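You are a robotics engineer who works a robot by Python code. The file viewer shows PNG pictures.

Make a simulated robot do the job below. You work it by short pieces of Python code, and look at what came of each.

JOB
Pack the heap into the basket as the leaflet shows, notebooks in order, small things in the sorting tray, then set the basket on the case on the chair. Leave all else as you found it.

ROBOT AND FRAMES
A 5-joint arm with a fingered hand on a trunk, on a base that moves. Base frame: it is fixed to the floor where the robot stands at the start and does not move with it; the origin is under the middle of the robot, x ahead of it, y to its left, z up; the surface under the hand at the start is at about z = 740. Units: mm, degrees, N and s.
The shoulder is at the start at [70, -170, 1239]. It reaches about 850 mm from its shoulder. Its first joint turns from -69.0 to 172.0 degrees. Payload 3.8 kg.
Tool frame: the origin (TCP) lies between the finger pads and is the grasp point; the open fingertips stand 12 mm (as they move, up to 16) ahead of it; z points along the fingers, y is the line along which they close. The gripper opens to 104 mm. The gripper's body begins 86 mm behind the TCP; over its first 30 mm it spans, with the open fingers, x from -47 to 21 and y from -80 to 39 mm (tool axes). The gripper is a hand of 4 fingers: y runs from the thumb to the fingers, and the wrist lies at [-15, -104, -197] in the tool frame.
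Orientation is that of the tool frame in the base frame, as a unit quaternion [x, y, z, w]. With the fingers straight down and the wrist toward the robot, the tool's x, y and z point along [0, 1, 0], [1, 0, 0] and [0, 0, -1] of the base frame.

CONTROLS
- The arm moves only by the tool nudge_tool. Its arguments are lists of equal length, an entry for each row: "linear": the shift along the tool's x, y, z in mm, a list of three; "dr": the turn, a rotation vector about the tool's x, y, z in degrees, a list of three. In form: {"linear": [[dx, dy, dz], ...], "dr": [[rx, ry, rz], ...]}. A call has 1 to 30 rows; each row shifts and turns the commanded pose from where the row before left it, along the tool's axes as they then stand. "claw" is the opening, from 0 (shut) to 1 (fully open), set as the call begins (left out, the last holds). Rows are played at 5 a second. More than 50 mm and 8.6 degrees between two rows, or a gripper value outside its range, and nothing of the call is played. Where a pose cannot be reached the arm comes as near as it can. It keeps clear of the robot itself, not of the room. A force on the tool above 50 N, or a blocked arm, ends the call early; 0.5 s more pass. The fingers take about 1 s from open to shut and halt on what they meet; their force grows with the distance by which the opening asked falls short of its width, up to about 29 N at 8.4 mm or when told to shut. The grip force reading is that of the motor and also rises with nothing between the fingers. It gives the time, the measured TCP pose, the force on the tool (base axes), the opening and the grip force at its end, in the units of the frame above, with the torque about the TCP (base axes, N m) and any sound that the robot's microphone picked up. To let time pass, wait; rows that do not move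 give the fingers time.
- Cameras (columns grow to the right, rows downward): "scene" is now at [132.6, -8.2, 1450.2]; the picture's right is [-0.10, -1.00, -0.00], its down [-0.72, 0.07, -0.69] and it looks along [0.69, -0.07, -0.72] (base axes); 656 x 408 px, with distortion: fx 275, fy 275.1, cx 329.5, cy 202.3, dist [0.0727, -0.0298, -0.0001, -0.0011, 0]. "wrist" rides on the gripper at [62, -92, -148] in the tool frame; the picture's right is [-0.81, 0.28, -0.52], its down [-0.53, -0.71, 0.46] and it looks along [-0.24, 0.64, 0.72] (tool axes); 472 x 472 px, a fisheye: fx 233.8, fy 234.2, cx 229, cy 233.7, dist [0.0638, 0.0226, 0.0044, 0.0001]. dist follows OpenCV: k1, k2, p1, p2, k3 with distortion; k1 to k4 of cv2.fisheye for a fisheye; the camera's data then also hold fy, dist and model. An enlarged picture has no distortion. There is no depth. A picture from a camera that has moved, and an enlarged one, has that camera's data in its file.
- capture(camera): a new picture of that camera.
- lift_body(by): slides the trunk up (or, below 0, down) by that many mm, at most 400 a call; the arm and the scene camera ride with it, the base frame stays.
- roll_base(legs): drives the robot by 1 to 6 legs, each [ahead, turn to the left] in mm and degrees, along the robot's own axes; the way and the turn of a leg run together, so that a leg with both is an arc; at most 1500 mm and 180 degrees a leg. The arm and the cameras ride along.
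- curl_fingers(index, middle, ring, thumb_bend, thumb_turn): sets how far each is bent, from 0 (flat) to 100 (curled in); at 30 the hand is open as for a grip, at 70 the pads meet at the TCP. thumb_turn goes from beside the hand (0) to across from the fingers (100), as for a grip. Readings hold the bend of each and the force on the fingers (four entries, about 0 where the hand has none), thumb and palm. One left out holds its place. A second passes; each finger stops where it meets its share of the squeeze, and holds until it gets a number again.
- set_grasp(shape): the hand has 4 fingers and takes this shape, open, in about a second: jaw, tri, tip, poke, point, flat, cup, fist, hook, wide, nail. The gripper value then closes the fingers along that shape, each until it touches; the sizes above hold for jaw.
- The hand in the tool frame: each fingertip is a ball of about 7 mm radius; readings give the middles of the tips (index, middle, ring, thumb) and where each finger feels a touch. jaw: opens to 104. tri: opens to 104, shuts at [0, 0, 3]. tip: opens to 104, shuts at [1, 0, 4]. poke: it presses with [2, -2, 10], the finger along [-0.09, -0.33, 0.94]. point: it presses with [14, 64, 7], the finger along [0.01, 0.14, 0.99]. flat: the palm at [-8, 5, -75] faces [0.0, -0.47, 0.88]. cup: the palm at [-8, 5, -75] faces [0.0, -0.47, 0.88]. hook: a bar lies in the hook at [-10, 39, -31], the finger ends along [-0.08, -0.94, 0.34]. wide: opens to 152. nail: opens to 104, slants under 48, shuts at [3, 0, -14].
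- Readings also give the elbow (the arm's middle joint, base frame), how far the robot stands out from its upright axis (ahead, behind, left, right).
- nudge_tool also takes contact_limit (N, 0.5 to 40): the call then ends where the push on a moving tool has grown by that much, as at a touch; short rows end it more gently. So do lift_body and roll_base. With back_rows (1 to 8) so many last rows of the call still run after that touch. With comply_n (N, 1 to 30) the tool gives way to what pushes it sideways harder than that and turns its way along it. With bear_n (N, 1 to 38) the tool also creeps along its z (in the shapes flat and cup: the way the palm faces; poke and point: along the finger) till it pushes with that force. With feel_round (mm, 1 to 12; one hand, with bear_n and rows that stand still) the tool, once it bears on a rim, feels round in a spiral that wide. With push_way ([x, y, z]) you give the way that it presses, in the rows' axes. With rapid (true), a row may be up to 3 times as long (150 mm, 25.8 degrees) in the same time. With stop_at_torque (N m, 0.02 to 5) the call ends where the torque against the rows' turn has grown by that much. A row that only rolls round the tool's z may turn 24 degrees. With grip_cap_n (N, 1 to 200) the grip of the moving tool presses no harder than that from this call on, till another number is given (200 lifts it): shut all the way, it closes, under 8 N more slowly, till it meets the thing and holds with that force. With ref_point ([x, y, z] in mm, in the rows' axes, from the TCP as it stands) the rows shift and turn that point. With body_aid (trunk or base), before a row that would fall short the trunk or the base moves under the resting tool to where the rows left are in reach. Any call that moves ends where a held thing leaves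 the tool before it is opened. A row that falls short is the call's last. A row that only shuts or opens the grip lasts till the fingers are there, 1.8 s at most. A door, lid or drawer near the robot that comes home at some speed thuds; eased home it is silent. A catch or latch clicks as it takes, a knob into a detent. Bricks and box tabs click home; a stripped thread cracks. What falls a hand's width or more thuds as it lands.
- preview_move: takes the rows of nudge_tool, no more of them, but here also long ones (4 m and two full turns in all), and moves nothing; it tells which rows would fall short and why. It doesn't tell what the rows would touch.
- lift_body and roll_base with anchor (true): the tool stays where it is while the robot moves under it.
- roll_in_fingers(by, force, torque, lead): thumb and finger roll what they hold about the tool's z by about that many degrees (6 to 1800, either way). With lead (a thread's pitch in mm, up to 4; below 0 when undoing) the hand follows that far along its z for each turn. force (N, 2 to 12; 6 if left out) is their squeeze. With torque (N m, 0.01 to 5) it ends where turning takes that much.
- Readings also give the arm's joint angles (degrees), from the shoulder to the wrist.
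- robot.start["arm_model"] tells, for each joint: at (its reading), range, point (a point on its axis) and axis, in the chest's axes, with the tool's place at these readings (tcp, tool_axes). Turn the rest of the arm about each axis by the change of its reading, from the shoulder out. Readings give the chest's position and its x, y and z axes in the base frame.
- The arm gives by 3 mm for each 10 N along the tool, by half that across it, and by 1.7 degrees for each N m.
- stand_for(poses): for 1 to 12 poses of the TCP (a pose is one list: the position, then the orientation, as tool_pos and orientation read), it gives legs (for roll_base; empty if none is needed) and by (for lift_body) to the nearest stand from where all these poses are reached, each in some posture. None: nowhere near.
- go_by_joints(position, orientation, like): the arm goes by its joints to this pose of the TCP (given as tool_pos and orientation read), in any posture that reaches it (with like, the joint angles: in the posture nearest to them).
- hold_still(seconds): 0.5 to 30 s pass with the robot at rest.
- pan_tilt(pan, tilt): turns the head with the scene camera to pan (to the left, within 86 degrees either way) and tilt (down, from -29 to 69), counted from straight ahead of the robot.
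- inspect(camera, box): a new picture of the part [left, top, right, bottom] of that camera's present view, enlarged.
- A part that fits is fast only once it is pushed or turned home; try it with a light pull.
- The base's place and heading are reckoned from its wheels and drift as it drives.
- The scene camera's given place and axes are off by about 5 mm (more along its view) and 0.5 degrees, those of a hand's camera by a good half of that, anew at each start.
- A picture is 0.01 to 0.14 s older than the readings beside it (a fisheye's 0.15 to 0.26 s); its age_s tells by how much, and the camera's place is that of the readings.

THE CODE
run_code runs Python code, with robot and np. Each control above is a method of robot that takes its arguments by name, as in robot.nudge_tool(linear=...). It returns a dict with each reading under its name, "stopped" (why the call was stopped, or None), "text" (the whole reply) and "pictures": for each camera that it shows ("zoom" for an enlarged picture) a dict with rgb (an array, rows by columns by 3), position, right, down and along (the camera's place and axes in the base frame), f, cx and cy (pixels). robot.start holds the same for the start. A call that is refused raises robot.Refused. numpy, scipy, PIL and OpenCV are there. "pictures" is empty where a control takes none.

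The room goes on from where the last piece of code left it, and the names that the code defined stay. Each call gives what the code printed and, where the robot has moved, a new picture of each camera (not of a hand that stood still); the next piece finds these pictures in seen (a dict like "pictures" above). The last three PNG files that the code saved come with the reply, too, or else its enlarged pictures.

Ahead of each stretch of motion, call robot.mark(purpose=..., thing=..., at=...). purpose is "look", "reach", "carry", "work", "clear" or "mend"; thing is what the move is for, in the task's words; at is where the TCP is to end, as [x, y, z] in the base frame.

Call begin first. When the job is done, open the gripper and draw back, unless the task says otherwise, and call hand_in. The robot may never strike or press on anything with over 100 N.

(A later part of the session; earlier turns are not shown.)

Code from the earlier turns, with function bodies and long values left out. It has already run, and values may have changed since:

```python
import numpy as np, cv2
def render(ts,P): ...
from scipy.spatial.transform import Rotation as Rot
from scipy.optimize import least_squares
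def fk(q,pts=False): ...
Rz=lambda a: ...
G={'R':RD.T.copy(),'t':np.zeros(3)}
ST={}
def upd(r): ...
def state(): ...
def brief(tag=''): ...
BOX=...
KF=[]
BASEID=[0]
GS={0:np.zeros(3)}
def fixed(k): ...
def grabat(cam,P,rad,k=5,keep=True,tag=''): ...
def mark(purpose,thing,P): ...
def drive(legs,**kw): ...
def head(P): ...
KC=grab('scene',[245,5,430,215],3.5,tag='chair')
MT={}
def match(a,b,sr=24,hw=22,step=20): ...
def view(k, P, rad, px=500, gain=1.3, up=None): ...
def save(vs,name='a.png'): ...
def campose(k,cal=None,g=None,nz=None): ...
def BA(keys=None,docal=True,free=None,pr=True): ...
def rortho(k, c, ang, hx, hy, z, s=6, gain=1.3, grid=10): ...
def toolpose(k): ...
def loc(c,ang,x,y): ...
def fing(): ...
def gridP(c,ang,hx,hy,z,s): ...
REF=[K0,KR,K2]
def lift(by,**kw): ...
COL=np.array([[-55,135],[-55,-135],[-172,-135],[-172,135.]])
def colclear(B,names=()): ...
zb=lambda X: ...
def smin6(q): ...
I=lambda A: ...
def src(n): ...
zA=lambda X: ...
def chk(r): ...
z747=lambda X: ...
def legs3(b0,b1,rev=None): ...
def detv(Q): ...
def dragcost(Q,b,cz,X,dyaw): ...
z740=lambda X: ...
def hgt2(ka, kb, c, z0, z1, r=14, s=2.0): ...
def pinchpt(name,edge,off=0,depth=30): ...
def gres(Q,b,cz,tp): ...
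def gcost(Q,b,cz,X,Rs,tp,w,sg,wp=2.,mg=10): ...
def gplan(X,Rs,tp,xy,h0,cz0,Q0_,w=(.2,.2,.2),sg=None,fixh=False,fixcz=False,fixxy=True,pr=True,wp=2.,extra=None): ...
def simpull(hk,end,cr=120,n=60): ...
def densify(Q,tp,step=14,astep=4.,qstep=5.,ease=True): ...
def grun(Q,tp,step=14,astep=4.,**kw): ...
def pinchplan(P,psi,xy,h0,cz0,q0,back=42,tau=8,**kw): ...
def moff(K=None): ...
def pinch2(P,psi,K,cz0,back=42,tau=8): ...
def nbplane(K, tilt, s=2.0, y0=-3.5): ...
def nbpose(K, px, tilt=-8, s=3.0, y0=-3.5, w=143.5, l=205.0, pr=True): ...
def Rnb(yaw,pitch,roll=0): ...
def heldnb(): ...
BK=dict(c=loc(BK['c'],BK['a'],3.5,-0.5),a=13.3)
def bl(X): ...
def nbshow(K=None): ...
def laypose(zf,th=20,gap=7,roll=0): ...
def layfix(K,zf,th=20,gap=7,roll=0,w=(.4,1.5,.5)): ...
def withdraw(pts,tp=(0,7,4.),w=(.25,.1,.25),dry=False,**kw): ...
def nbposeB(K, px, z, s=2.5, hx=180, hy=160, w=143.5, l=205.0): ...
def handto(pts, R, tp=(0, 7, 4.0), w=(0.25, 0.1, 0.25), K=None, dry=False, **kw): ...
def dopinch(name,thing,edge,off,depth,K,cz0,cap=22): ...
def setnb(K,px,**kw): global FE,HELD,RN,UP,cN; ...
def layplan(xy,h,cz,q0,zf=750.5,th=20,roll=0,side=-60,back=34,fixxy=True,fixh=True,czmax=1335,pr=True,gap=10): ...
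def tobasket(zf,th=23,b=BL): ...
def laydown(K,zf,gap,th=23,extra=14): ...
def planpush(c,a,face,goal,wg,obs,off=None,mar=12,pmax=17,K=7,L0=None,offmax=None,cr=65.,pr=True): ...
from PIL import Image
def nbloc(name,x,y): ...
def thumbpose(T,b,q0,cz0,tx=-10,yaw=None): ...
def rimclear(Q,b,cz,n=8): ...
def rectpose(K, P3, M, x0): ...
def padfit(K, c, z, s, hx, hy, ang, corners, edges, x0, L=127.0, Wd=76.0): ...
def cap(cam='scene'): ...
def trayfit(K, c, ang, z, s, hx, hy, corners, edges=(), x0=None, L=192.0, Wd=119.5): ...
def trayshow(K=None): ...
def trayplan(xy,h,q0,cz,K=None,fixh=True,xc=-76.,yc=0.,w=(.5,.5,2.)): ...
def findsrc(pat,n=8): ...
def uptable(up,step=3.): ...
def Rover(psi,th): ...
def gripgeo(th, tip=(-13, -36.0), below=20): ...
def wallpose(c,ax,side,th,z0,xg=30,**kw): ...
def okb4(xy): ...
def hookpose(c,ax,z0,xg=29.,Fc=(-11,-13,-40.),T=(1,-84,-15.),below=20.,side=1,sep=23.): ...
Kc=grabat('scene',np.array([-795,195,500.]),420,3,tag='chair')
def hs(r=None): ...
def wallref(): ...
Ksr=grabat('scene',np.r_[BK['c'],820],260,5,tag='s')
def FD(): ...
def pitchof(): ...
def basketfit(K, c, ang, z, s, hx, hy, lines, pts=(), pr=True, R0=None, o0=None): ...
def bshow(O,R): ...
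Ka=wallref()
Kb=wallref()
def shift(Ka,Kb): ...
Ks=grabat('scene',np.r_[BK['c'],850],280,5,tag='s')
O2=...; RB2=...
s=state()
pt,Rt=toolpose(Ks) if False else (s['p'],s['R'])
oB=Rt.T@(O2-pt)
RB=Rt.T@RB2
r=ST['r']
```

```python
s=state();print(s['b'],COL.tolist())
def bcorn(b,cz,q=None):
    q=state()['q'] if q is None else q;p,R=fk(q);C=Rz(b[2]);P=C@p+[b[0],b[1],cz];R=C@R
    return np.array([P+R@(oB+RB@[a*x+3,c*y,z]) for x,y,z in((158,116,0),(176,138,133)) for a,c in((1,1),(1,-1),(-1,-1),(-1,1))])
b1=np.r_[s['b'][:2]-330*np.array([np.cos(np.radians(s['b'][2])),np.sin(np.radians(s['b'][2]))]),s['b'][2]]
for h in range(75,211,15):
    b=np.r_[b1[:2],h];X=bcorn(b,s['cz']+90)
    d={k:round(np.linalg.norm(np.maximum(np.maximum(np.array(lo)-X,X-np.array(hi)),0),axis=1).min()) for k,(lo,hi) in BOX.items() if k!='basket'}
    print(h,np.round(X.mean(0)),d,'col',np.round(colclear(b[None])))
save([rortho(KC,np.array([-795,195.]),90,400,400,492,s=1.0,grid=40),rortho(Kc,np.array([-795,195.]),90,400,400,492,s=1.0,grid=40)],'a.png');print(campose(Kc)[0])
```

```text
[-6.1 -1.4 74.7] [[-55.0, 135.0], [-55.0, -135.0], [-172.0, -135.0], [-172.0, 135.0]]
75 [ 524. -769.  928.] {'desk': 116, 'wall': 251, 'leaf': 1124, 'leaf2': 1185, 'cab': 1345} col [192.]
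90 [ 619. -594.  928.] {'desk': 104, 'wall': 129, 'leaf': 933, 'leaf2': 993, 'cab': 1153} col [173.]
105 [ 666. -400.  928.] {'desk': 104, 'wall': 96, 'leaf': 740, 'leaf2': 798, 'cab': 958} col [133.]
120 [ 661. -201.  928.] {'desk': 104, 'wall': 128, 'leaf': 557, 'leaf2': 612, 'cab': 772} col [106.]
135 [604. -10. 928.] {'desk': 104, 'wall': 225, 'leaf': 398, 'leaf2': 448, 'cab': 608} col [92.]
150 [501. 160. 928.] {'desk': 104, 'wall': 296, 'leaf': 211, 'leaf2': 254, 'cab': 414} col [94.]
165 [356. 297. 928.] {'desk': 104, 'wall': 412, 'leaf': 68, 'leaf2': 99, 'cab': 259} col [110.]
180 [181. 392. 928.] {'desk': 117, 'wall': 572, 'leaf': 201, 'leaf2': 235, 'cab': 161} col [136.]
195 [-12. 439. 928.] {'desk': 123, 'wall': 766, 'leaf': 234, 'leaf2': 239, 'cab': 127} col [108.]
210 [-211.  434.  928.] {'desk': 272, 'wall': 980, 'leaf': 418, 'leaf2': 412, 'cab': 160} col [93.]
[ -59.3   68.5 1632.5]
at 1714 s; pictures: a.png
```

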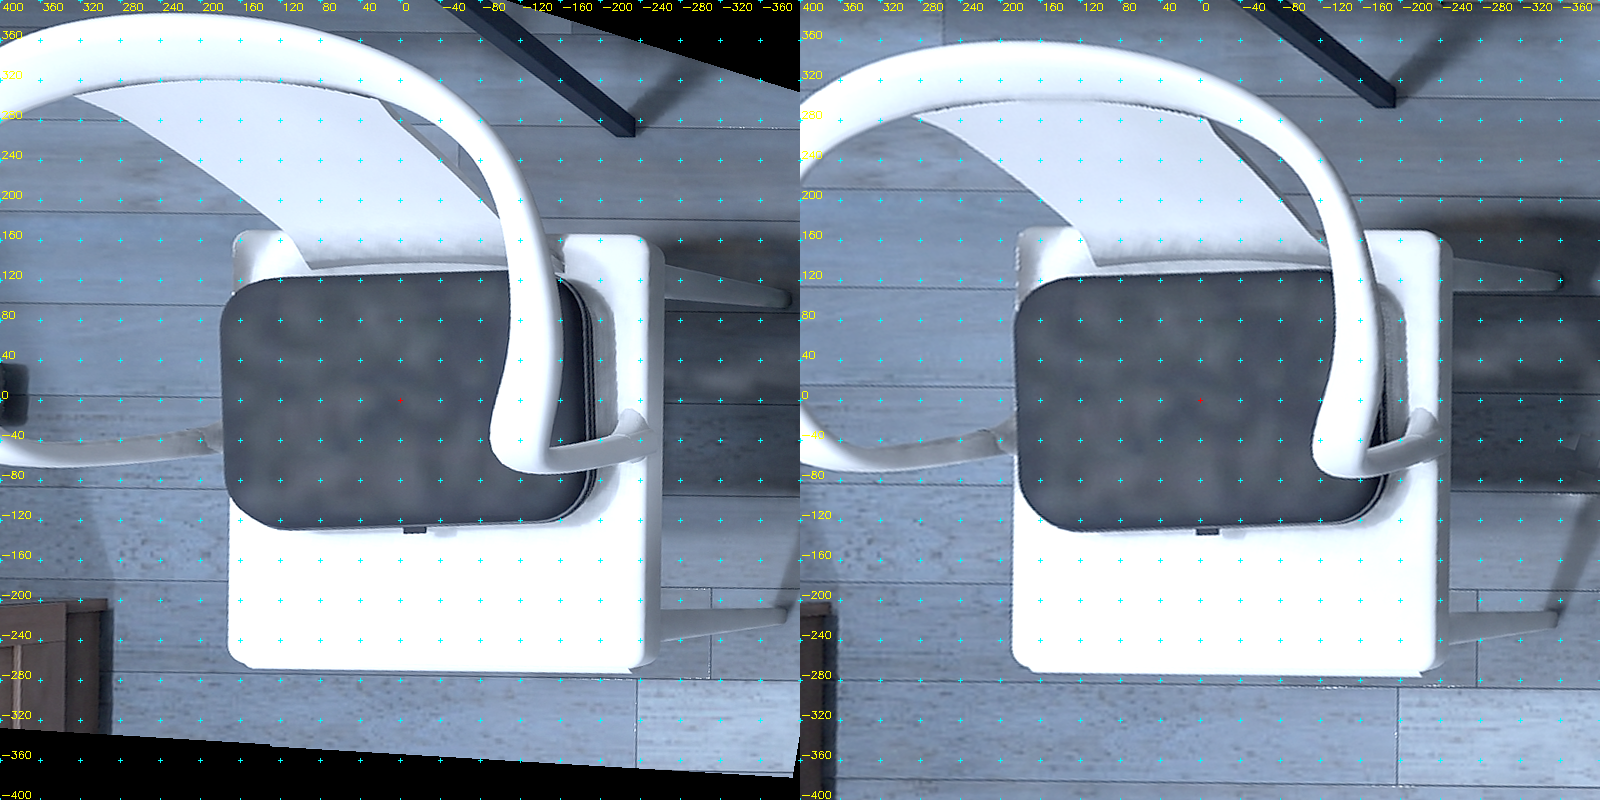

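```python
chk(lift(15,contact_limit=30))
r=drive([[-380,0]],contact_limit=30);print(r['stopped']);hs();brief()
Kb2=wallref();va,vb=shift(Kb,Kb2)
```

```text
None
1723.2 bend [89.0, 87.0, 84.0, 0.0, 100.0] ff [10.8, 6.3, 13.2, 0.0, 31.6, 0.0] gf 30.9 F [0.5, 0.2, -14.0] M [1.03, 0.24, 0.01]
   tips [[4.0, -17.8, -35.7], [-8.5, -16.4, -31.8], [-22.4, -17.2, -28.5], [-7.6, -80.1, -11.6]] 
   touch [[1.7, -21.2, -38.1], [-11.3, -20.5, -34.9], [-24.4, -20.4, -31.1], [-6.1, -78.0, -8.7]]
 stop: None p [ 503.3 -721.7  893.9] yaw -59.4 z [  6.6 -50.8] b [-100.5 -358.3   75.1] cz 1326.2 q [ -42.    46.5   51.2 -100.3  137.1] F [0.5, 0.2, -14.0] w 54.1 gf 30.9 
wall shift mm [-0.1  0.6] spread [8.9 6.4] 178
at 1723 s; pictures: scene, wrist, 4810_zoom.png, 4811_zoom.png, 4812_zoom.png
```

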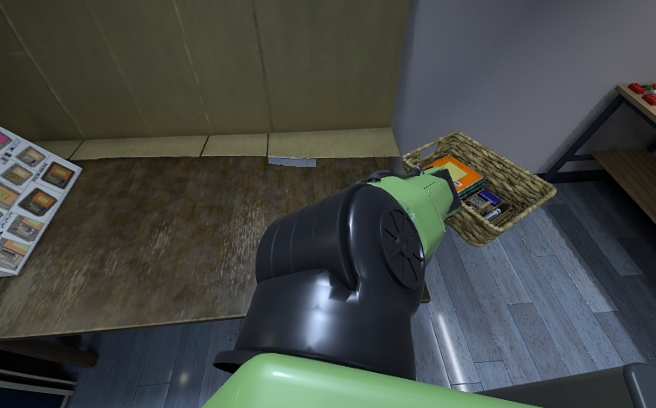

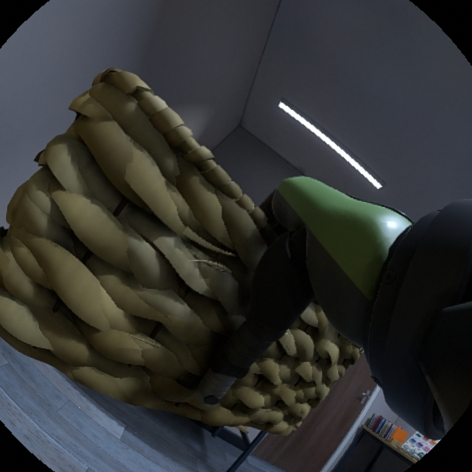

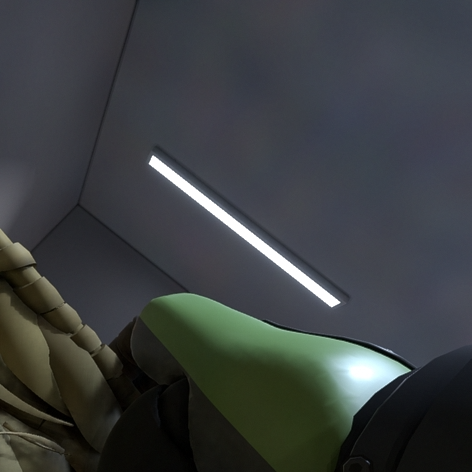

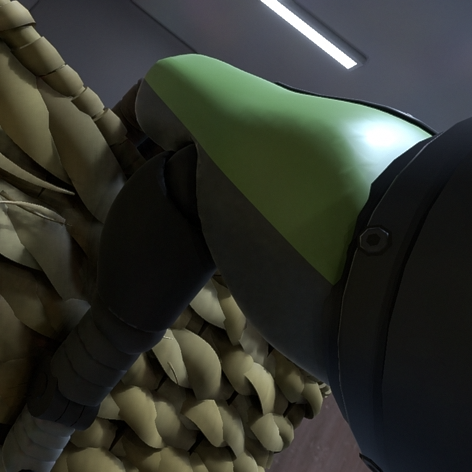

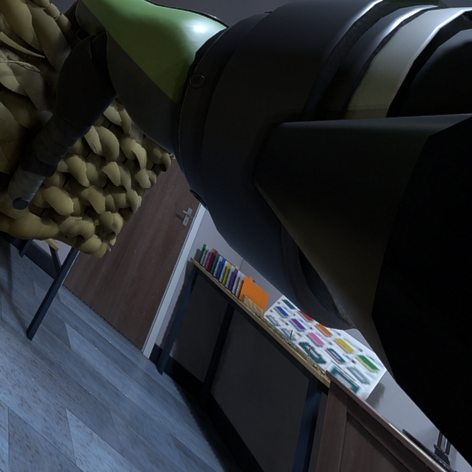

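```python
def lookS(P,rad=520,k=5.5,nmin=25):
    K=grabat('scene',np.array(P,float),rad,k,tag='s');n=[match(a,K) for a in REF]
    keys=[k_ for k_ in MT if KF[k_[1]]['bid']==BASEID[0]];free=sorted({k_[1] for k_ in keys})
    if keys and sum((~MT[k_]['obj']).sum() for k_ in keys)>=nmin: BA(keys=keys,docal=False,free=free,pr=False)
    for a in('o','val','obj'): K.pop(a,None)
    print('lookS',[a[1] if a else 0 for a in n],np.round(GS[BASEID[0]],2));return K
Kd=lookS([600,0,740]);brief()
chk(lift(75,contact_limit=30))
head([-795,195,520]);Kc2=grabat('scene',np.array([-795,230,560.]),430,4,tag='chair');hs()
va=view(Kc,[-795,230,580],420,px=800,gain=1.0,up=np.array([0,0,1.]));vb=view(Kc2,[-795,230,580],420,px=800,gain=1.0,up=np.array([0,0,1.]))
save([va['rgb'],vb['rgb']],'a.png');print(campose(Kc2)[0])
```

```text
lookS [930, 642, 619] [-11.9   1.6   1.9]
 stop: None p [ 503.6 -719.1  893.9] yaw -59.2 z [  6.7 -50.7] b [-101.5 -357.9   75.3] cz 1326.2 q [ -42.    46.5   51.2 -100.3  137.1] F [0.5, 0.2, -14.0] w 54.1 gf 30.9 
1731.7 bend [89.0, 87.0, 84.0, 0.0, 100.0] ff [10.3, 6.3, 13.7, 0.1, 31.6, 0.0] gf 30.4 F [-0.3, 0.7, -13.7] M [1.03, 0.25, 0.01]
   tips [[3.9, -17.0, -36.2], [-9.5, -16.9, -31.0], [-22.9, -16.8, -27.6], [-8.2, -81.5, -13.3]] 
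   touch [[1.5, -20.7, -38.0], [-10.7, -19.5, -35.1], [-25.1, -19.7, -29.8], [-7.2, -78.1, -9.2]]
[-150.3 -267.3 1596.2]
at 1732 s; pictures: scene, wrist, a.png
```

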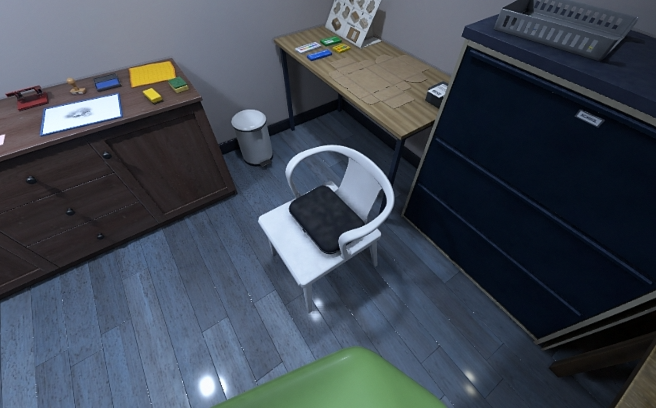

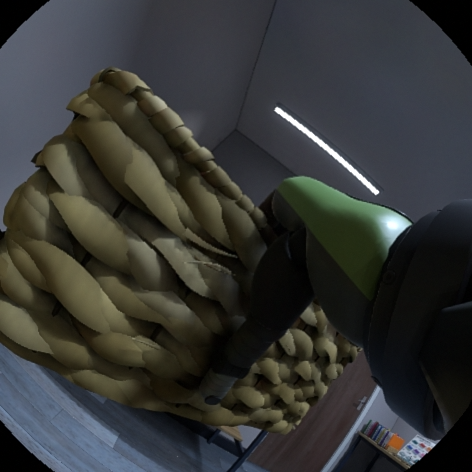

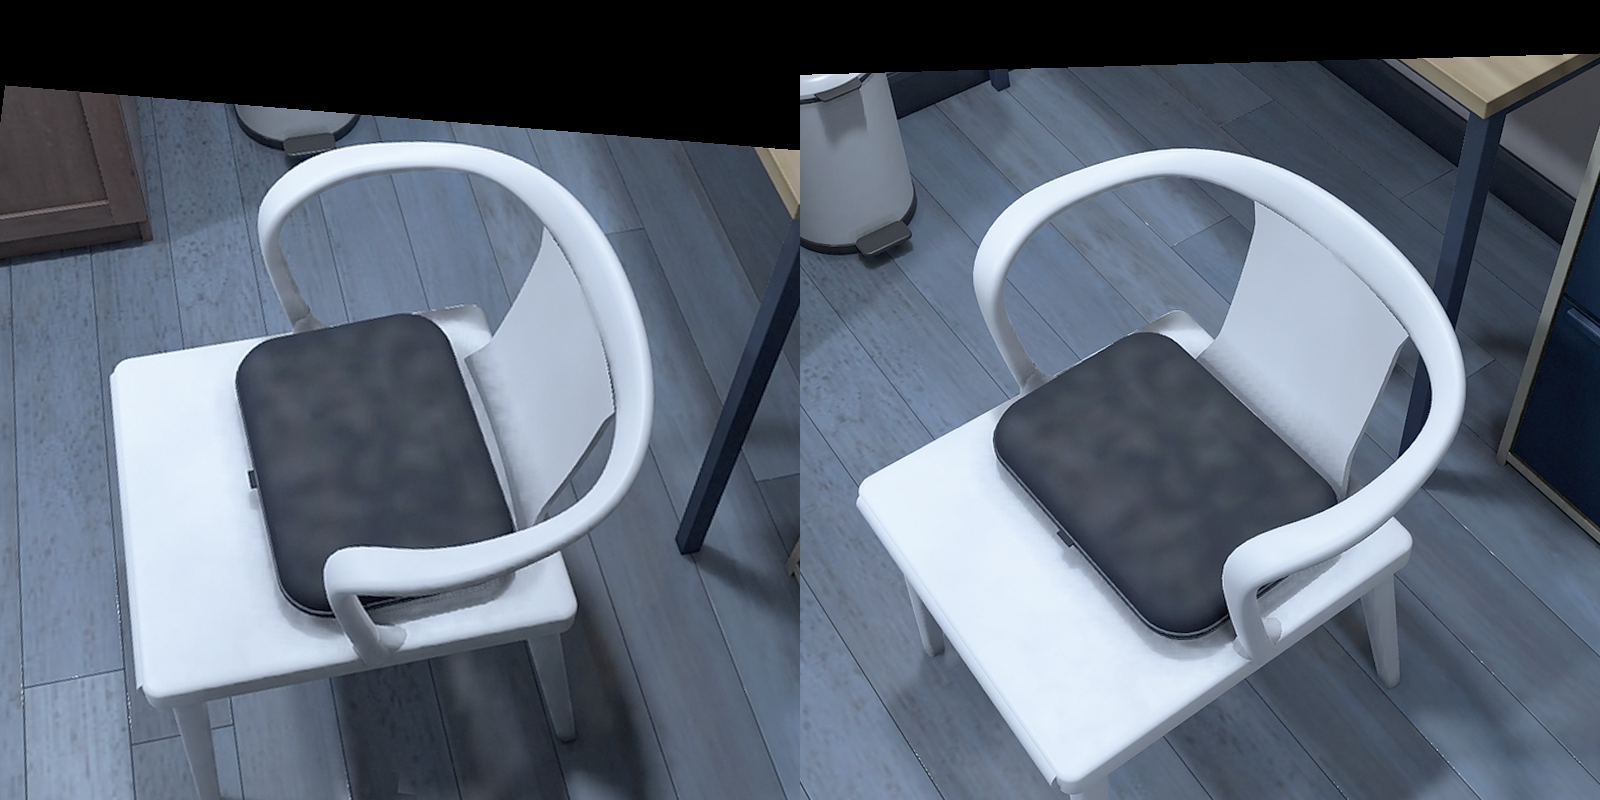

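```python
def vray(v,p):
    d=v['along']+v['right']*(p[0]-v['cx'])/v['f']+v['down']*(p[1]-v['cy'])/v['f'];return v['position'],d/np.linalg.norm(d)
def tri2(ra,rb):
    (a,da),(b,db)=ra,rb;t=np.linalg.lstsq(np.c_[da,-db],b-a,rcond=None)[0];A,B=a+t[0]*da,b+t[1]*db;return (A+B)/2,np.linalg.norm(A-B)
for nm,pa,pb in (('seat FR',(150,695),(1066,783)),('seat FL',(120,364),(862,487)),('seat RR',(574,612),(1410,543)),('tab1',(249,472),(1058,535)),('tab2',(250,488),(1068,547)),('splat BL',(465,358),(1199,357)),('splat TR',(614,413),(1410,335))):
    X,e=tri2(vray(va,pa),vray(vb,(pb[0]-800,pb[1])));print(nm,np.round(X),'%.1f'%e)
from scipy.interpolate import splprep,splev
def spl(P,n=400):
    t,u=splprep(np.array(P,float).T,s=0,k=3);return np.array(splev(np.linspace(0,1,n),t)).T
CA=spl([(300,320),(272,250),(283,192),(350,156),(440,155),(520,187),(590,257),(630,350),(633,430),(610,494),(550,536),(460,563),(365,568),(345,600),(375,650)])
CB=spl(np.array([(1030,378),(995,315),(990,255),(1030,205),(1110,171),(1200,165),(1290,202),(1390,282),(1445,360),(1441,430),(1390,495),(1320,535),(1252,560),(1238,600),(1255,645)])-[800,0])
RING=[]
for i in range(0,400,14):
    js=range(max(0,i-28),min(400,i+29));o=[tri2(vray(va,CA[i]),vray(vb,CB[j])) for j in js];k=int(np.argmin([x[1] for x in o]));RING.append(o[k][0]);print(np.round(o[k][0]),'%.1f'%o[k][1],list(js)[k]-i)
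best=[]
for z in range(450,521,4):
    P=gridP(np.array([-795,195.]),0,110,100,z,1);a_,b_=[cv2.GaussianBlur(render(fixed(k),P).astype(np.float32).mean(2),(0,0),3)-cv2.GaussianBlur(render(fixed(k),P).astype(np.float32).mean(2),(0,0),20) for k in(Kc,Kc2)]
    m=cv2.matchTemplate(a_,b_[30:-30,30:-30],cv2.TM_CCOEFF_NORMED);j=np.unravel_index(m.argmax(),m.shape);best.append((z,round(float(m[30,30]),2),round(float(m.max()),2),j[0]-30,j[1]-30))
print(best)
```

```text
seat FR [-610.  -82.  387.] 0.7
seat FL [-1050.   -74.   398.] 2.5
seat RR [-604.  384.  392.] 1.7
tab1 [-834.   61.  433.] 2.5
tab2 [-810.   59.  439.] 0.6
splat BL [-946.  345.  428.] 0.1
splat TR [-690.  421.  644.] 0.3
[-1039.   156.   441.] 0.6 1
[-1037.   138.   508.] 1.1 0
[-1053.   133.   562.] 0.2 0
[-1071.   143.   607.] 0.1 1
[-1076.   171.   644.] 0.2 2
[-1073.   212.   666.] 0.2 3
[-1031.   249.   709.] 0.5 8
[-1160.   321.   579.] 0.3 -7
[-1051.   339.   667.] 0.2 2
[-1009.   370.   683.] 0.5 4
[-982.  402.  676.] 0.6 4
[-952.  429.  663.] 1.1 4
[-923.  453.  644.] 0.1 3
[-884.  467.  633.] 0.1 3
[-839.  474.  626.] 1.2 3
[-785.  469.  631.] 0.5 4
[-729.  455.  642.] 0.5 4
[-676.  436.  655.] 1.1 4
[-635.  416.  655.] 0.6 3
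[-607.  394.  644.] 0.3 2
[-582.  359.  649.] 0.6 -1
[-561.  318.  667.] 0.1 -5
[-552.  283.  666.] 0.4 -7
[-542.  246.  680.] 0.1 -11
[-506.  199.  763.] 0.2 -25
[-633.  194.  535.] 5.2 7
[-544.  145.  705.] 0.1 -18
[-608.  133.  522.] 0.0 4
[-595.  138.  461.] 1.2 3
[(450, 0.51, 0.67, np.int64(6), np.int64(8)), (454, 0.55, 0.69, np.int64(6), np.int64(6)), (458, 0.61, 0.72, np.int64(5), np.int64(4)), (462, 0.68, 0.76, np.int64(4), np.int64(2)), (466, 0.77, 0.82, np.int64(4), np.int64(1)), (470, 0.85, 0.88, np.int64(2), np.int64(-1)), (474, 0.91, 0.93, np.int64(1), np.int64(-2)), (478, 0.92, 0.97, np.int64(1), np.int64(-3)), (482, 0.91, 0.99, np.int64(0), np.int64(-5)), (486, 0.86, 1.0, np.int64(-1), np.int64(-6)), (490, 0.81, 1.0, np.int64(-1), np.int64(-7)), (494, 0.74, 1.0, np.int64(-1), np.int64(-8)), (498, 0.66, 0.99, np.int64(-1), np.int64(-9)), (502, 0.59, 1.0, np.int64(-2), np.int64(-11)), (506, 0.51, 1.0, np.int64(-2), np.int64(-12)), (510, 0.43, 1.0, np.int64(-2), np.int64(-13)), (514, 0.36, 0.99, np.int64(-2), np.int64(-14)), (518, 0.28, 0.99, np.int64(-3), np.int64(-16))]
at 1732 s; pictures: none, as the robot has not moved
```

```python
def floorpts(Ka,Kb,c=(-1150,250),h=750,s=.8,z=0):
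    P=gridP(np.array(c,float),0,h,h,z,s);ims=[render(fixed(k),P) for k in(Ka,Kb)];g=[cv2.createCLAHE(4,(12,12)).apply(cv2.cvtColor(i,cv2.COLOR_RGB2GRAY)) for i in ims]
    ok=cv2.erode(((ims[0].sum(2)>0)&(ims[1].sum(2)>0)).astype(np.uint8),np.ones((71,71)));f=[x.astype(np.float32)-cv2.GaussianBlur(x.astype(np.float32),(0,0),6) for x in g];f=[cv2.GaussianBlur(x,(0,0),1.2) for x in f];out=[]
    for i in range(60,g[0].shape[0]-60,24):
        for j in range(60,g[0].shape[1]-60,24):
            if not ok[i,j]: continue
            m=cv2.matchTemplate(f[1][i-52:i+52,j-52:j+52],f[0][i-26:i+26,j-26:j+26],cv2.TM_CCOEFF_NORMED);a,b=np.unravel_index(m.argmax(),m.shape)
            if m.max()>.62 and 2<a<50 and 2<b<50:
                m2=m.copy();m2[max(0,a-6):a+7,max(0,b-6):b+7]=-1
                if m.max()-m2.max()>.08: out.append((P[i,j,:2],P[i+a-26,j+b-26,:2],m.max()))
    save([np.dstack([g[0],g[1],g[1]])],'b.png');return np.array([o[0] for o in out]),np.array([o[1] for o in out])
A_,B_=floorpts(Kc,Kc2);print(len(A_));print(np.round(np.c_[A_,B_-A_])[::max(1,len(A_)//40)].tolist())
```

```text
503
[[-475.0, 775.0, 1.0, -1.0], [-475.0, 235.0, 1.0, -1.0], [-505.0, 715.0, 0.0, -1.0], [-505.0, -35.0, 0.0, -1.0], [-535.0, 85.0, -1.0, -1.0], [-565.0, 475.0, 2.0, -1.0], [-595.0, 715.0, 1.0, -2.0], [-625.0, 775.0, 0.0, -1.0], [-625.0, -185.0, 0.0, -1.0], [-655.0, -125.0, 0.0, -1.0], [-685.0, 355.0, 1.0, -1.0], [-685.0, -245.0, 0.0, -1.0], [-715.0, -215.0, 0.0, -1.0], [-745.0, -245.0, 0.0, -1.0], [-775.0, -305.0, 0.0, -1.0], [-835.0, -215.0, 0.0, -1.0], [-865.0, -365.0, 0.0, -1.0], [-925.0, -275.0, 0.0, -2.0], [-985.0, -185.0, 0.0, -2.0], [-1015.0, -335.0, 0.0, -1.0], [-1075.0, -335.0, 0.0, -1.0], [-1135.0, -335.0, 0.0, -1.0], [-1195.0, -335.0, 0.0, -1.0], [-1285.0, -215.0, 0.0, -1.0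], [-1375.0, -215.0, 0.0, -1.0], [-1435.0, 475.0, 1.0, -1.0], [-1435.0, -65.0, 0.0, -1.0], [-1465.0, 445.0, 1.0, -1.0], [-1465.0, -65.0, 0.0, -1.0], [-1495.0, 475.0, 1.0, -1.0], [-1495.0, -5.0, 1.0, -1.0], [-1525.0, 535.0, 1.0, -1.0], [-1525.0, 55.0, 1.0, -1.0], [-1555.0, 565.0, 1.0, -1.0], [-1555.0, 55.0, 1.0, -1.0], [-1585.0, 565.0, 1.0, -1.0], [-1585.0, -5.0, 1.0, -1.0], [-1615.0, 295.0, 1.0, -1.0], [-1615.0, -155.0, 1.0, -1.0], [-1645.0, -95.0, 0.0, -1.0], [-1705.0, 55.0, 1.0, -1.0], [-1765.0, 145.0, 1.0, -1.0]]
at 1732 s; pictures: b.png
```

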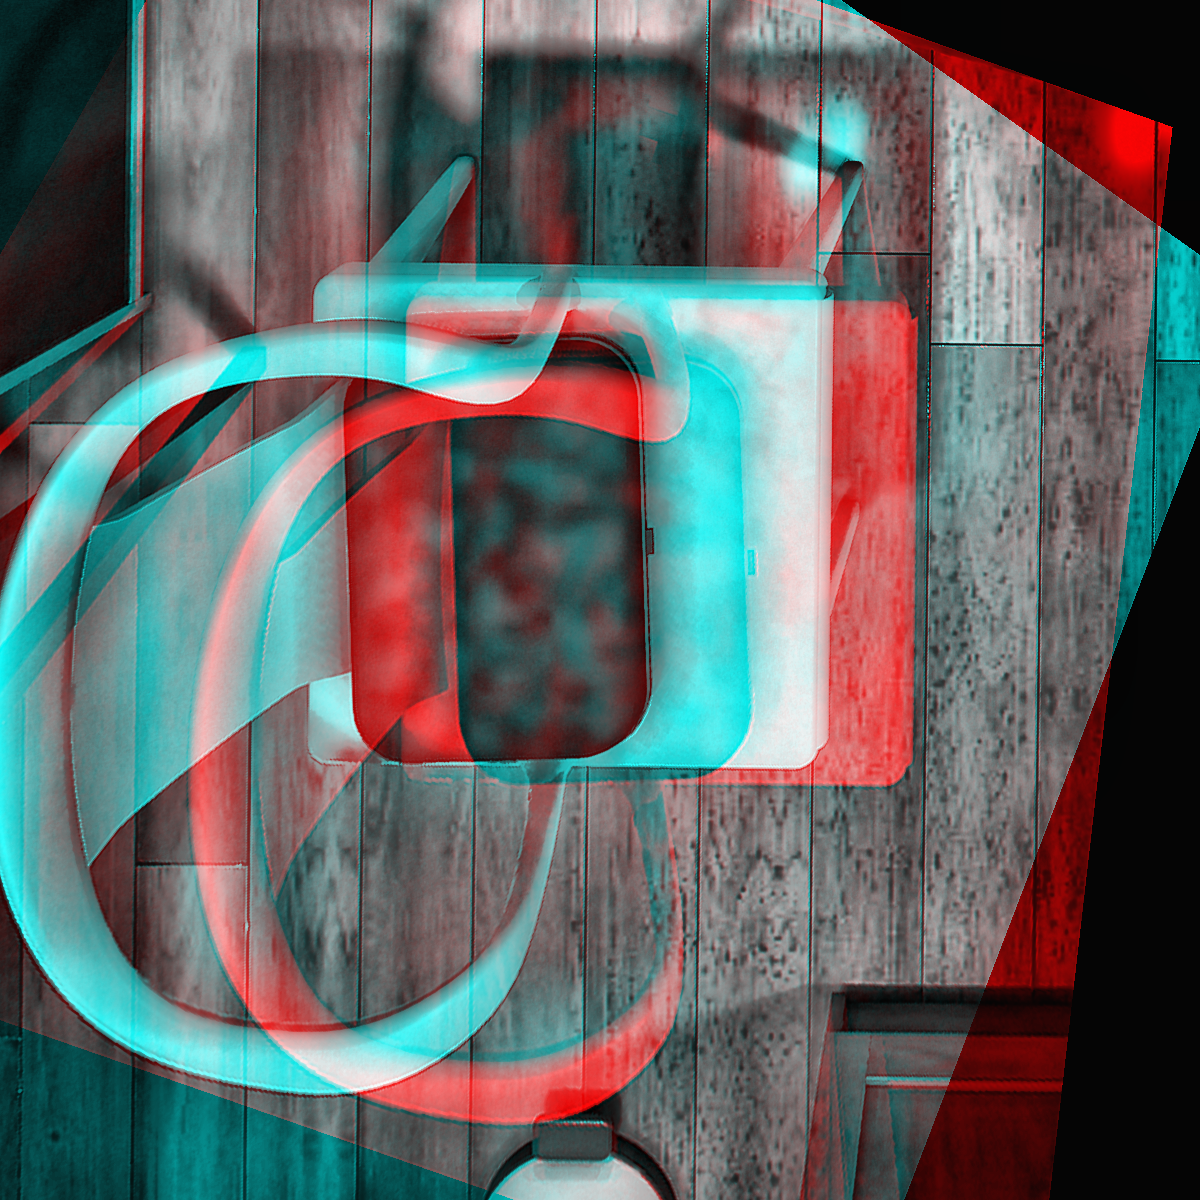

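```python
save([rortho(Kc,np.array([-810,200.]),90,220,260,468,s=1.6,grid=20,gain=1.6),rortho(Kc2,np.array([-810,200.]),90,220,260,468,s=1.6,grid=20,gain=1.6)],'a.png')
```

```text
at 1732 s; pictures: a.png
```

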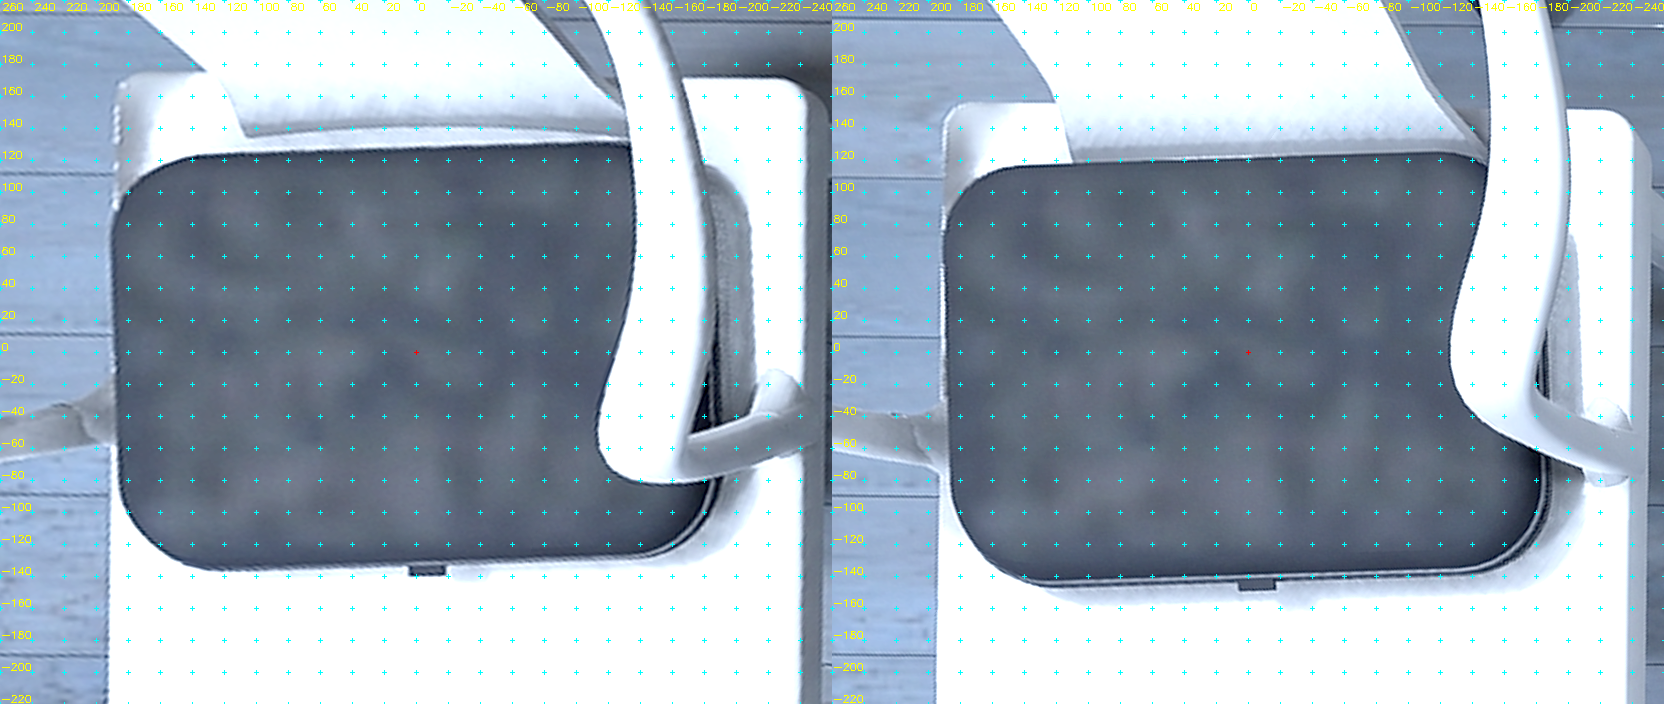

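```python
CH=dict(c=np.array([-827,200.]),a=1.8,z=468.)
mark('carry','basket',[-827,120,575])
s=state();goal=np.array([-474,-497,228.]);d=goal[:2]-s['b'][:2];ch=np.degrees(np.arctan2(d[1],d[0]))%360;h1=2*ch-goal[2];print(ch,h1)
r=drive([[0,h1-s['b'][2]]],contact_limit=30);print(r['stopped']);hs();brief()
Kb3=wallref();_=shift(Kb2,Kb3)
```

```text
200.5398238251642 173.0796476503284
None
1746.3 bend [89.0, 87.0, 84.0, 0.0, 100.0] ff [9.7, 5.4, 12.5, 0.0, 28.8, 0.0] gf 28.5 F [-0.1, 0.3, -11.7] M [-0.37, 0.87, -0.02]
   tips [[4.2, -16.8, -37.7], [-9.5, -16.9, -31.0], [-22.9, -16.8, -27.6], [-8.4, -81.3, -12.4]] 
   touch [[0.5, -21.2, -37.7], [-10.4, -20.2, -35.1], [-24.9, -19.7, -30.4], [-7.4, -77.7, -9.3]]
 stop: None p [176.4 295.4 961.5] yaw 37.9 z [49.5 13.2] b [-103.4 -354.4  172.7] cz 1392.3 q [ -41.9   46.7   51.1 -100.4  136.9] F [-0.1, 0.3, -11.7] w 54.4 gf 28.5 
wall shift mm [0.2 1.9] spread [10.2  6.1] 157
at 1746 s; pictures: scene, wrist, 4853_zoom.png, 4854_zoom.png, 4855_zoom.png
```

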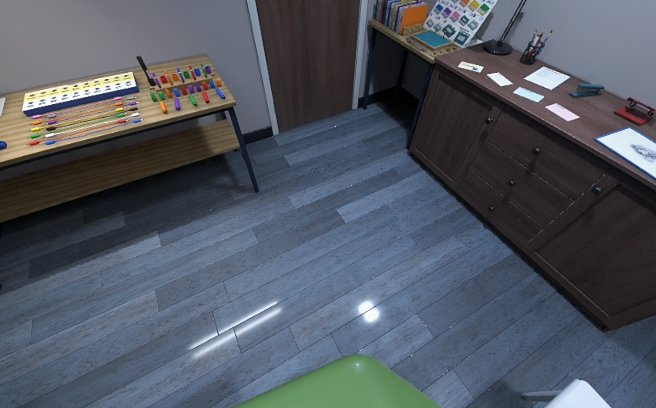

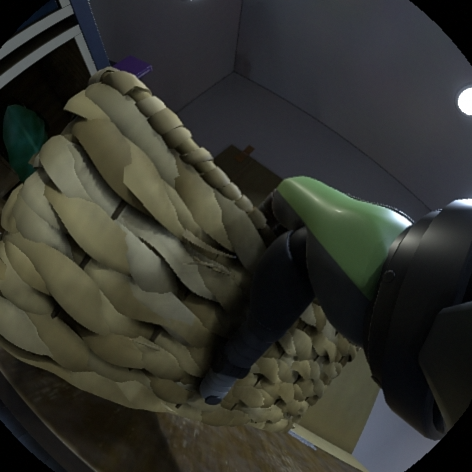

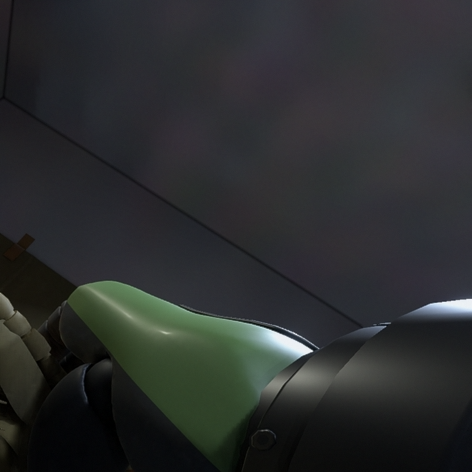

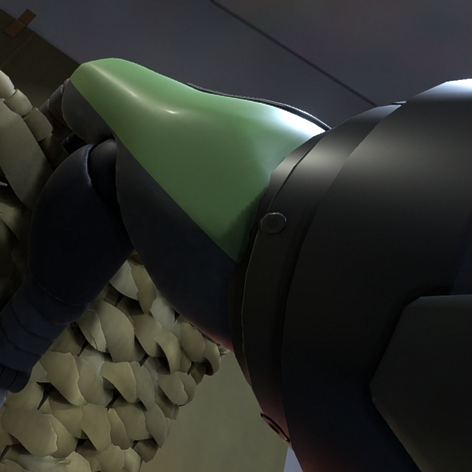

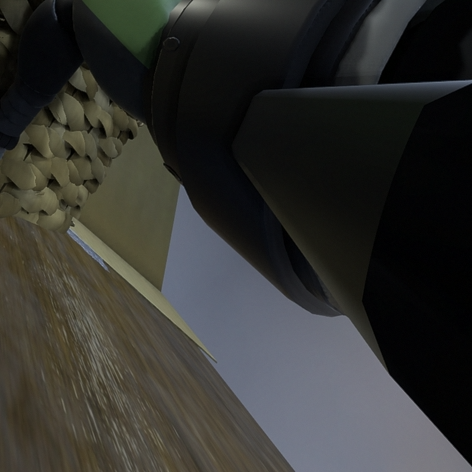

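```python
s=state();O=s['p']+s['R']@oB;head(O+[-250,0,0]);hs();s=state();O=s['p']+s['R']@oB;Rb=s['R']@RB;ang=np.degrees(np.arctan2(Rb[1,0],Rb[0,0]))
Ks=grabat('scene',O+[0,0,100],270,5,tag='s');save([rortho(Ks,O[:2],ang,200,180,O[2]+127.5,s=2.2,grid=20)],'a.png');print(O,ang)
```

```text
1749.1 bend [89.0, 87.0, 83.0, 0.0, 100.0] ff [10.2, 6.3, 14.0, 0.1, 31.7, 0.0] gf 31.2 F [-0.8, -0.2, -13.7] M [-0.38, 1.01, -0.01]
   tips [[3.8, -16.5, -35.9], [-9.5, -16.9, -31.0], [-22.9, -16.8, -27.6], [-9.4, -81.5, -12.7]] 
   touch [[0.7, -20.8, -37.6], [-11.6, -20.2, -34.3], [-25.2, -19.7, -30.2], [-6.8, -78.0, -9.5]]
[256.2 314.4 847.7] 126.55243174813421
at 1749 s; pictures: scene, wrist, a.png
```

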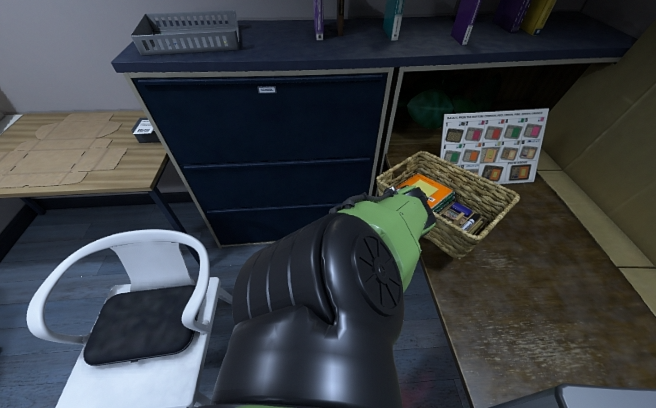

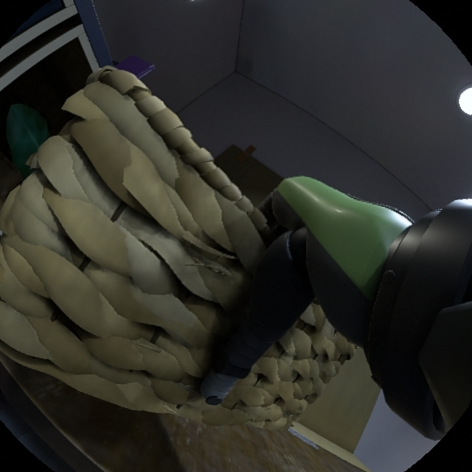

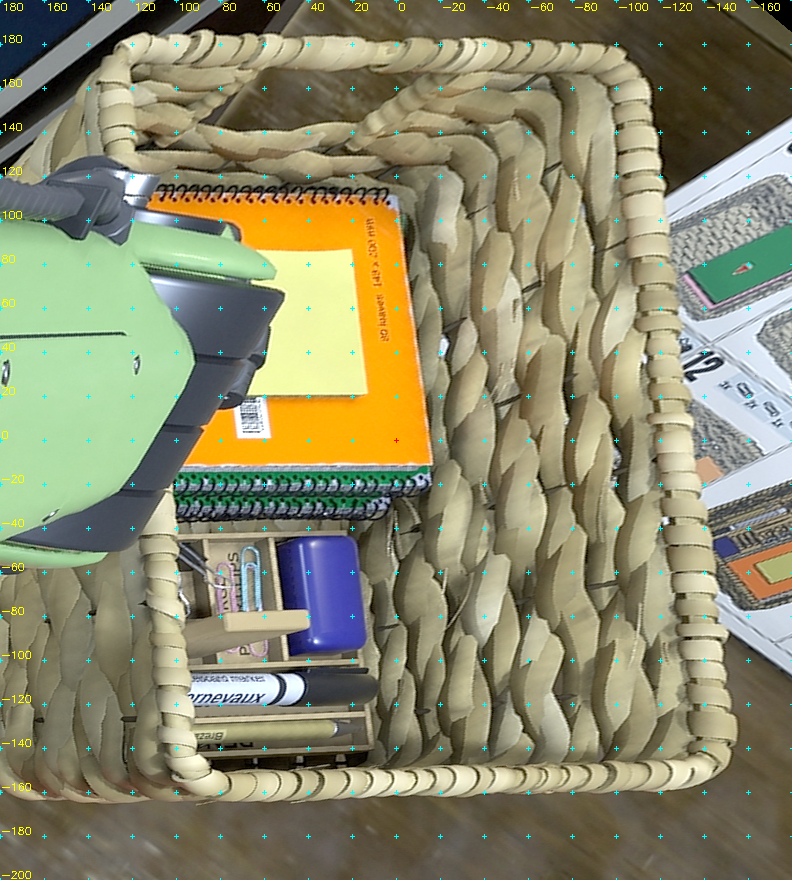

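```python
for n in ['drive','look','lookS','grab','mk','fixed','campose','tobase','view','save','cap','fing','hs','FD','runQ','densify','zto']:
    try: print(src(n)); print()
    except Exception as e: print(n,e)
print(G); print(oB,RB); brief(); fing()
```

```text
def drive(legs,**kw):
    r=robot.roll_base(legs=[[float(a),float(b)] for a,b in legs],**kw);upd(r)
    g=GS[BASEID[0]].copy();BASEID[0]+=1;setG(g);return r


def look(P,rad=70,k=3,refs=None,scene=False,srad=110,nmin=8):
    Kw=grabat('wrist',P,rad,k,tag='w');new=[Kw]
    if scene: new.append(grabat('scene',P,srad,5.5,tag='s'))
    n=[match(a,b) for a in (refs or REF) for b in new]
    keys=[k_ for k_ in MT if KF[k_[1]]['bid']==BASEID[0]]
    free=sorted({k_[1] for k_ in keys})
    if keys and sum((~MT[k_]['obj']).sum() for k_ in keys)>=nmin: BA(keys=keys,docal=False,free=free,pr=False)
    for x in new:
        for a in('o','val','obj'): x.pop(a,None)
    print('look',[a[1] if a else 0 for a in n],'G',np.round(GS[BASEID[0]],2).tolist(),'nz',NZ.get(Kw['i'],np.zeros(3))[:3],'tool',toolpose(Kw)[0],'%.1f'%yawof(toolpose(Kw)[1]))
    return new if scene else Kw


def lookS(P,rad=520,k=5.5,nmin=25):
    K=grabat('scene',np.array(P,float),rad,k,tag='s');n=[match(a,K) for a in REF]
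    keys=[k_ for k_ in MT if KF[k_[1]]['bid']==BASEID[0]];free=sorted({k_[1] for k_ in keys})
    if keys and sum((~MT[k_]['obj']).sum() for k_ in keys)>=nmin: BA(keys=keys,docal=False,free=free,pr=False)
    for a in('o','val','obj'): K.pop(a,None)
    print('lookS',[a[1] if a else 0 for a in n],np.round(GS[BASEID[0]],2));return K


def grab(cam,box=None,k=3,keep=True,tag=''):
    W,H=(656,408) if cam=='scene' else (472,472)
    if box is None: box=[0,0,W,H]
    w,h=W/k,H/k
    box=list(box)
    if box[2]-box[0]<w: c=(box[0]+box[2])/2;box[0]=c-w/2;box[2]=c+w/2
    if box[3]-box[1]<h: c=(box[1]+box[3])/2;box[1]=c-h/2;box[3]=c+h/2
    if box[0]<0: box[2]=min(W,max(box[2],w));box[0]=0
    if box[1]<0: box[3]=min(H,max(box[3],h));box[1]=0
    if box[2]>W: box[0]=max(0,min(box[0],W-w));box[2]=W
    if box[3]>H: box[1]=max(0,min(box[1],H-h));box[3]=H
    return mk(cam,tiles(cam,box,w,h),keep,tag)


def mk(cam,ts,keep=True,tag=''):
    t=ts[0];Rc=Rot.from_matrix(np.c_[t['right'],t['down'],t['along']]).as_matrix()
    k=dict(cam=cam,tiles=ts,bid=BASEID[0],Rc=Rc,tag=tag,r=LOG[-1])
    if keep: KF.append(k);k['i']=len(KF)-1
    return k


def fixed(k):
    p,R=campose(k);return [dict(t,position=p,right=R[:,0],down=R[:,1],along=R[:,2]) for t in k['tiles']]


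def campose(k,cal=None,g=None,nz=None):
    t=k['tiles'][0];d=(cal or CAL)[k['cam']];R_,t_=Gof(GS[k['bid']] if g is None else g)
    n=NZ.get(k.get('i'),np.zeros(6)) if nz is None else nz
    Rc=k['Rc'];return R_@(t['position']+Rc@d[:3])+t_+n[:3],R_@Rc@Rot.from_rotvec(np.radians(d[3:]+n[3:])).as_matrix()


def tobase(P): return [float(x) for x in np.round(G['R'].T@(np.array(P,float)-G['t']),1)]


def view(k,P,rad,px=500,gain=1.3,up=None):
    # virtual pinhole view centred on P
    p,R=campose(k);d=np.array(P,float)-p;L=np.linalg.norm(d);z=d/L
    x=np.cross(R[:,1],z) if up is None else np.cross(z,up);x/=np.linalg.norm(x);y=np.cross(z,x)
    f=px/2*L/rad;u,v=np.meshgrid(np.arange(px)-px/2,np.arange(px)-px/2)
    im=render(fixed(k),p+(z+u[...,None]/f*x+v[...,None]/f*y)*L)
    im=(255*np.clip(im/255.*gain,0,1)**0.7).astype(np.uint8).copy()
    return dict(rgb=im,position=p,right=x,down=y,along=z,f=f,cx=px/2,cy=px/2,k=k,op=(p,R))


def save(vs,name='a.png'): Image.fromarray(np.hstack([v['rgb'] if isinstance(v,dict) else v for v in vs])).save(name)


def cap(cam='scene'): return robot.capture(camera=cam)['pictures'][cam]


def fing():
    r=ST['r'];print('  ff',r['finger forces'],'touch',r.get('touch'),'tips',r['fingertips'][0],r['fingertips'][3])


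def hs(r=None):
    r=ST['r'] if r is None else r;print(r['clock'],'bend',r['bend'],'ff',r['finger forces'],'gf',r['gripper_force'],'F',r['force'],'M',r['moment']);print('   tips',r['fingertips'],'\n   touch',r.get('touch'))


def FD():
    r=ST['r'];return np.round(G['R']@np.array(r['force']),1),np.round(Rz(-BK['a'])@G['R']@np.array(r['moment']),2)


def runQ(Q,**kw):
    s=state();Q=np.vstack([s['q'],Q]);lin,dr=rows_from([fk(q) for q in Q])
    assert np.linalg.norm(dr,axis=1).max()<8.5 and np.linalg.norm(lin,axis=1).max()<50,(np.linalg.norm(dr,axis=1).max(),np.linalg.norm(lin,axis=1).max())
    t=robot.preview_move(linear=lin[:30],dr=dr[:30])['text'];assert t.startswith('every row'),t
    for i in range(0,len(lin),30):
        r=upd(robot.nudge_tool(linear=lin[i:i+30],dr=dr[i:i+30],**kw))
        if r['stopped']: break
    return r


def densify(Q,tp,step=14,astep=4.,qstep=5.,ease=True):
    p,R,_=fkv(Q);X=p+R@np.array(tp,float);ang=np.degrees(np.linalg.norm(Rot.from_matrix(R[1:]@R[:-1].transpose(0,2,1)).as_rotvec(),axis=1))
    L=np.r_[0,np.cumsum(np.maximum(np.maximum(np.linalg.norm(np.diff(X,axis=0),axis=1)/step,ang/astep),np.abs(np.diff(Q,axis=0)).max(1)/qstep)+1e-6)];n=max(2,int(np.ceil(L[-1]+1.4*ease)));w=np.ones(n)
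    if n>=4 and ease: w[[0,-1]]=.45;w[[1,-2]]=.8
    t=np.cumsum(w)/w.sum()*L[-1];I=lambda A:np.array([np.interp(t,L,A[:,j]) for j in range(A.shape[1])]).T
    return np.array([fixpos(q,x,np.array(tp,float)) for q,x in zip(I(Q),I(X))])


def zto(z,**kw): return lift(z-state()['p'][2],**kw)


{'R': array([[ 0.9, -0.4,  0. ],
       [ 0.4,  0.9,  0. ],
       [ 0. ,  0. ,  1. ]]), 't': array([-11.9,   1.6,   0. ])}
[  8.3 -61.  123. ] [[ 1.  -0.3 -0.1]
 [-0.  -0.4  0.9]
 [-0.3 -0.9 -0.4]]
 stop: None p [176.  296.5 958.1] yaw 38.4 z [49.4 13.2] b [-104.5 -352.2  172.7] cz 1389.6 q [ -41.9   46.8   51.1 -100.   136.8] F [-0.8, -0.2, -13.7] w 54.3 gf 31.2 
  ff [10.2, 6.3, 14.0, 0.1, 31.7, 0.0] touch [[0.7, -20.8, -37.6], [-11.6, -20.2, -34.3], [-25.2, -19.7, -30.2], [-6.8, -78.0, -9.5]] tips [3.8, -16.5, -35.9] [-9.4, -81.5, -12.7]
at 1749 s; pictures: none, as the robot has not moved
```

```python
s=state();O=s['p']+s['R']@oB;Rb=s['R']@RB;bshow(O,Rb);ang=np.degrees(np.arctan2(Rb[1,0],Rb[0,0]))
Ks=grabat('scene',O+[0,0,100],230,4,tag='s')
save([rortho(Ks,O[:2],ang,200,180,O[2]+127.5,s=2.2,grid=0)]);Image.fromarray(cap('scene')['rgb']).resize((1312,816)).save('b.png');Image.fromarray(cap('wrist')['rgb']).resize((944,944)).save('c.png');print(ST['r']['clock'],O,ang)
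```

```text
O [256.2 314.4 847.7] yaw 126.6 far end up -2.4 left side up 3.5 bottom z FL FR NR NL [848. 834. 847. 861.]
1749.1 [256.2 314.4 847.7] 126.55243174813421
at 1749 s; pictures: a.png, b.png, c.png
```

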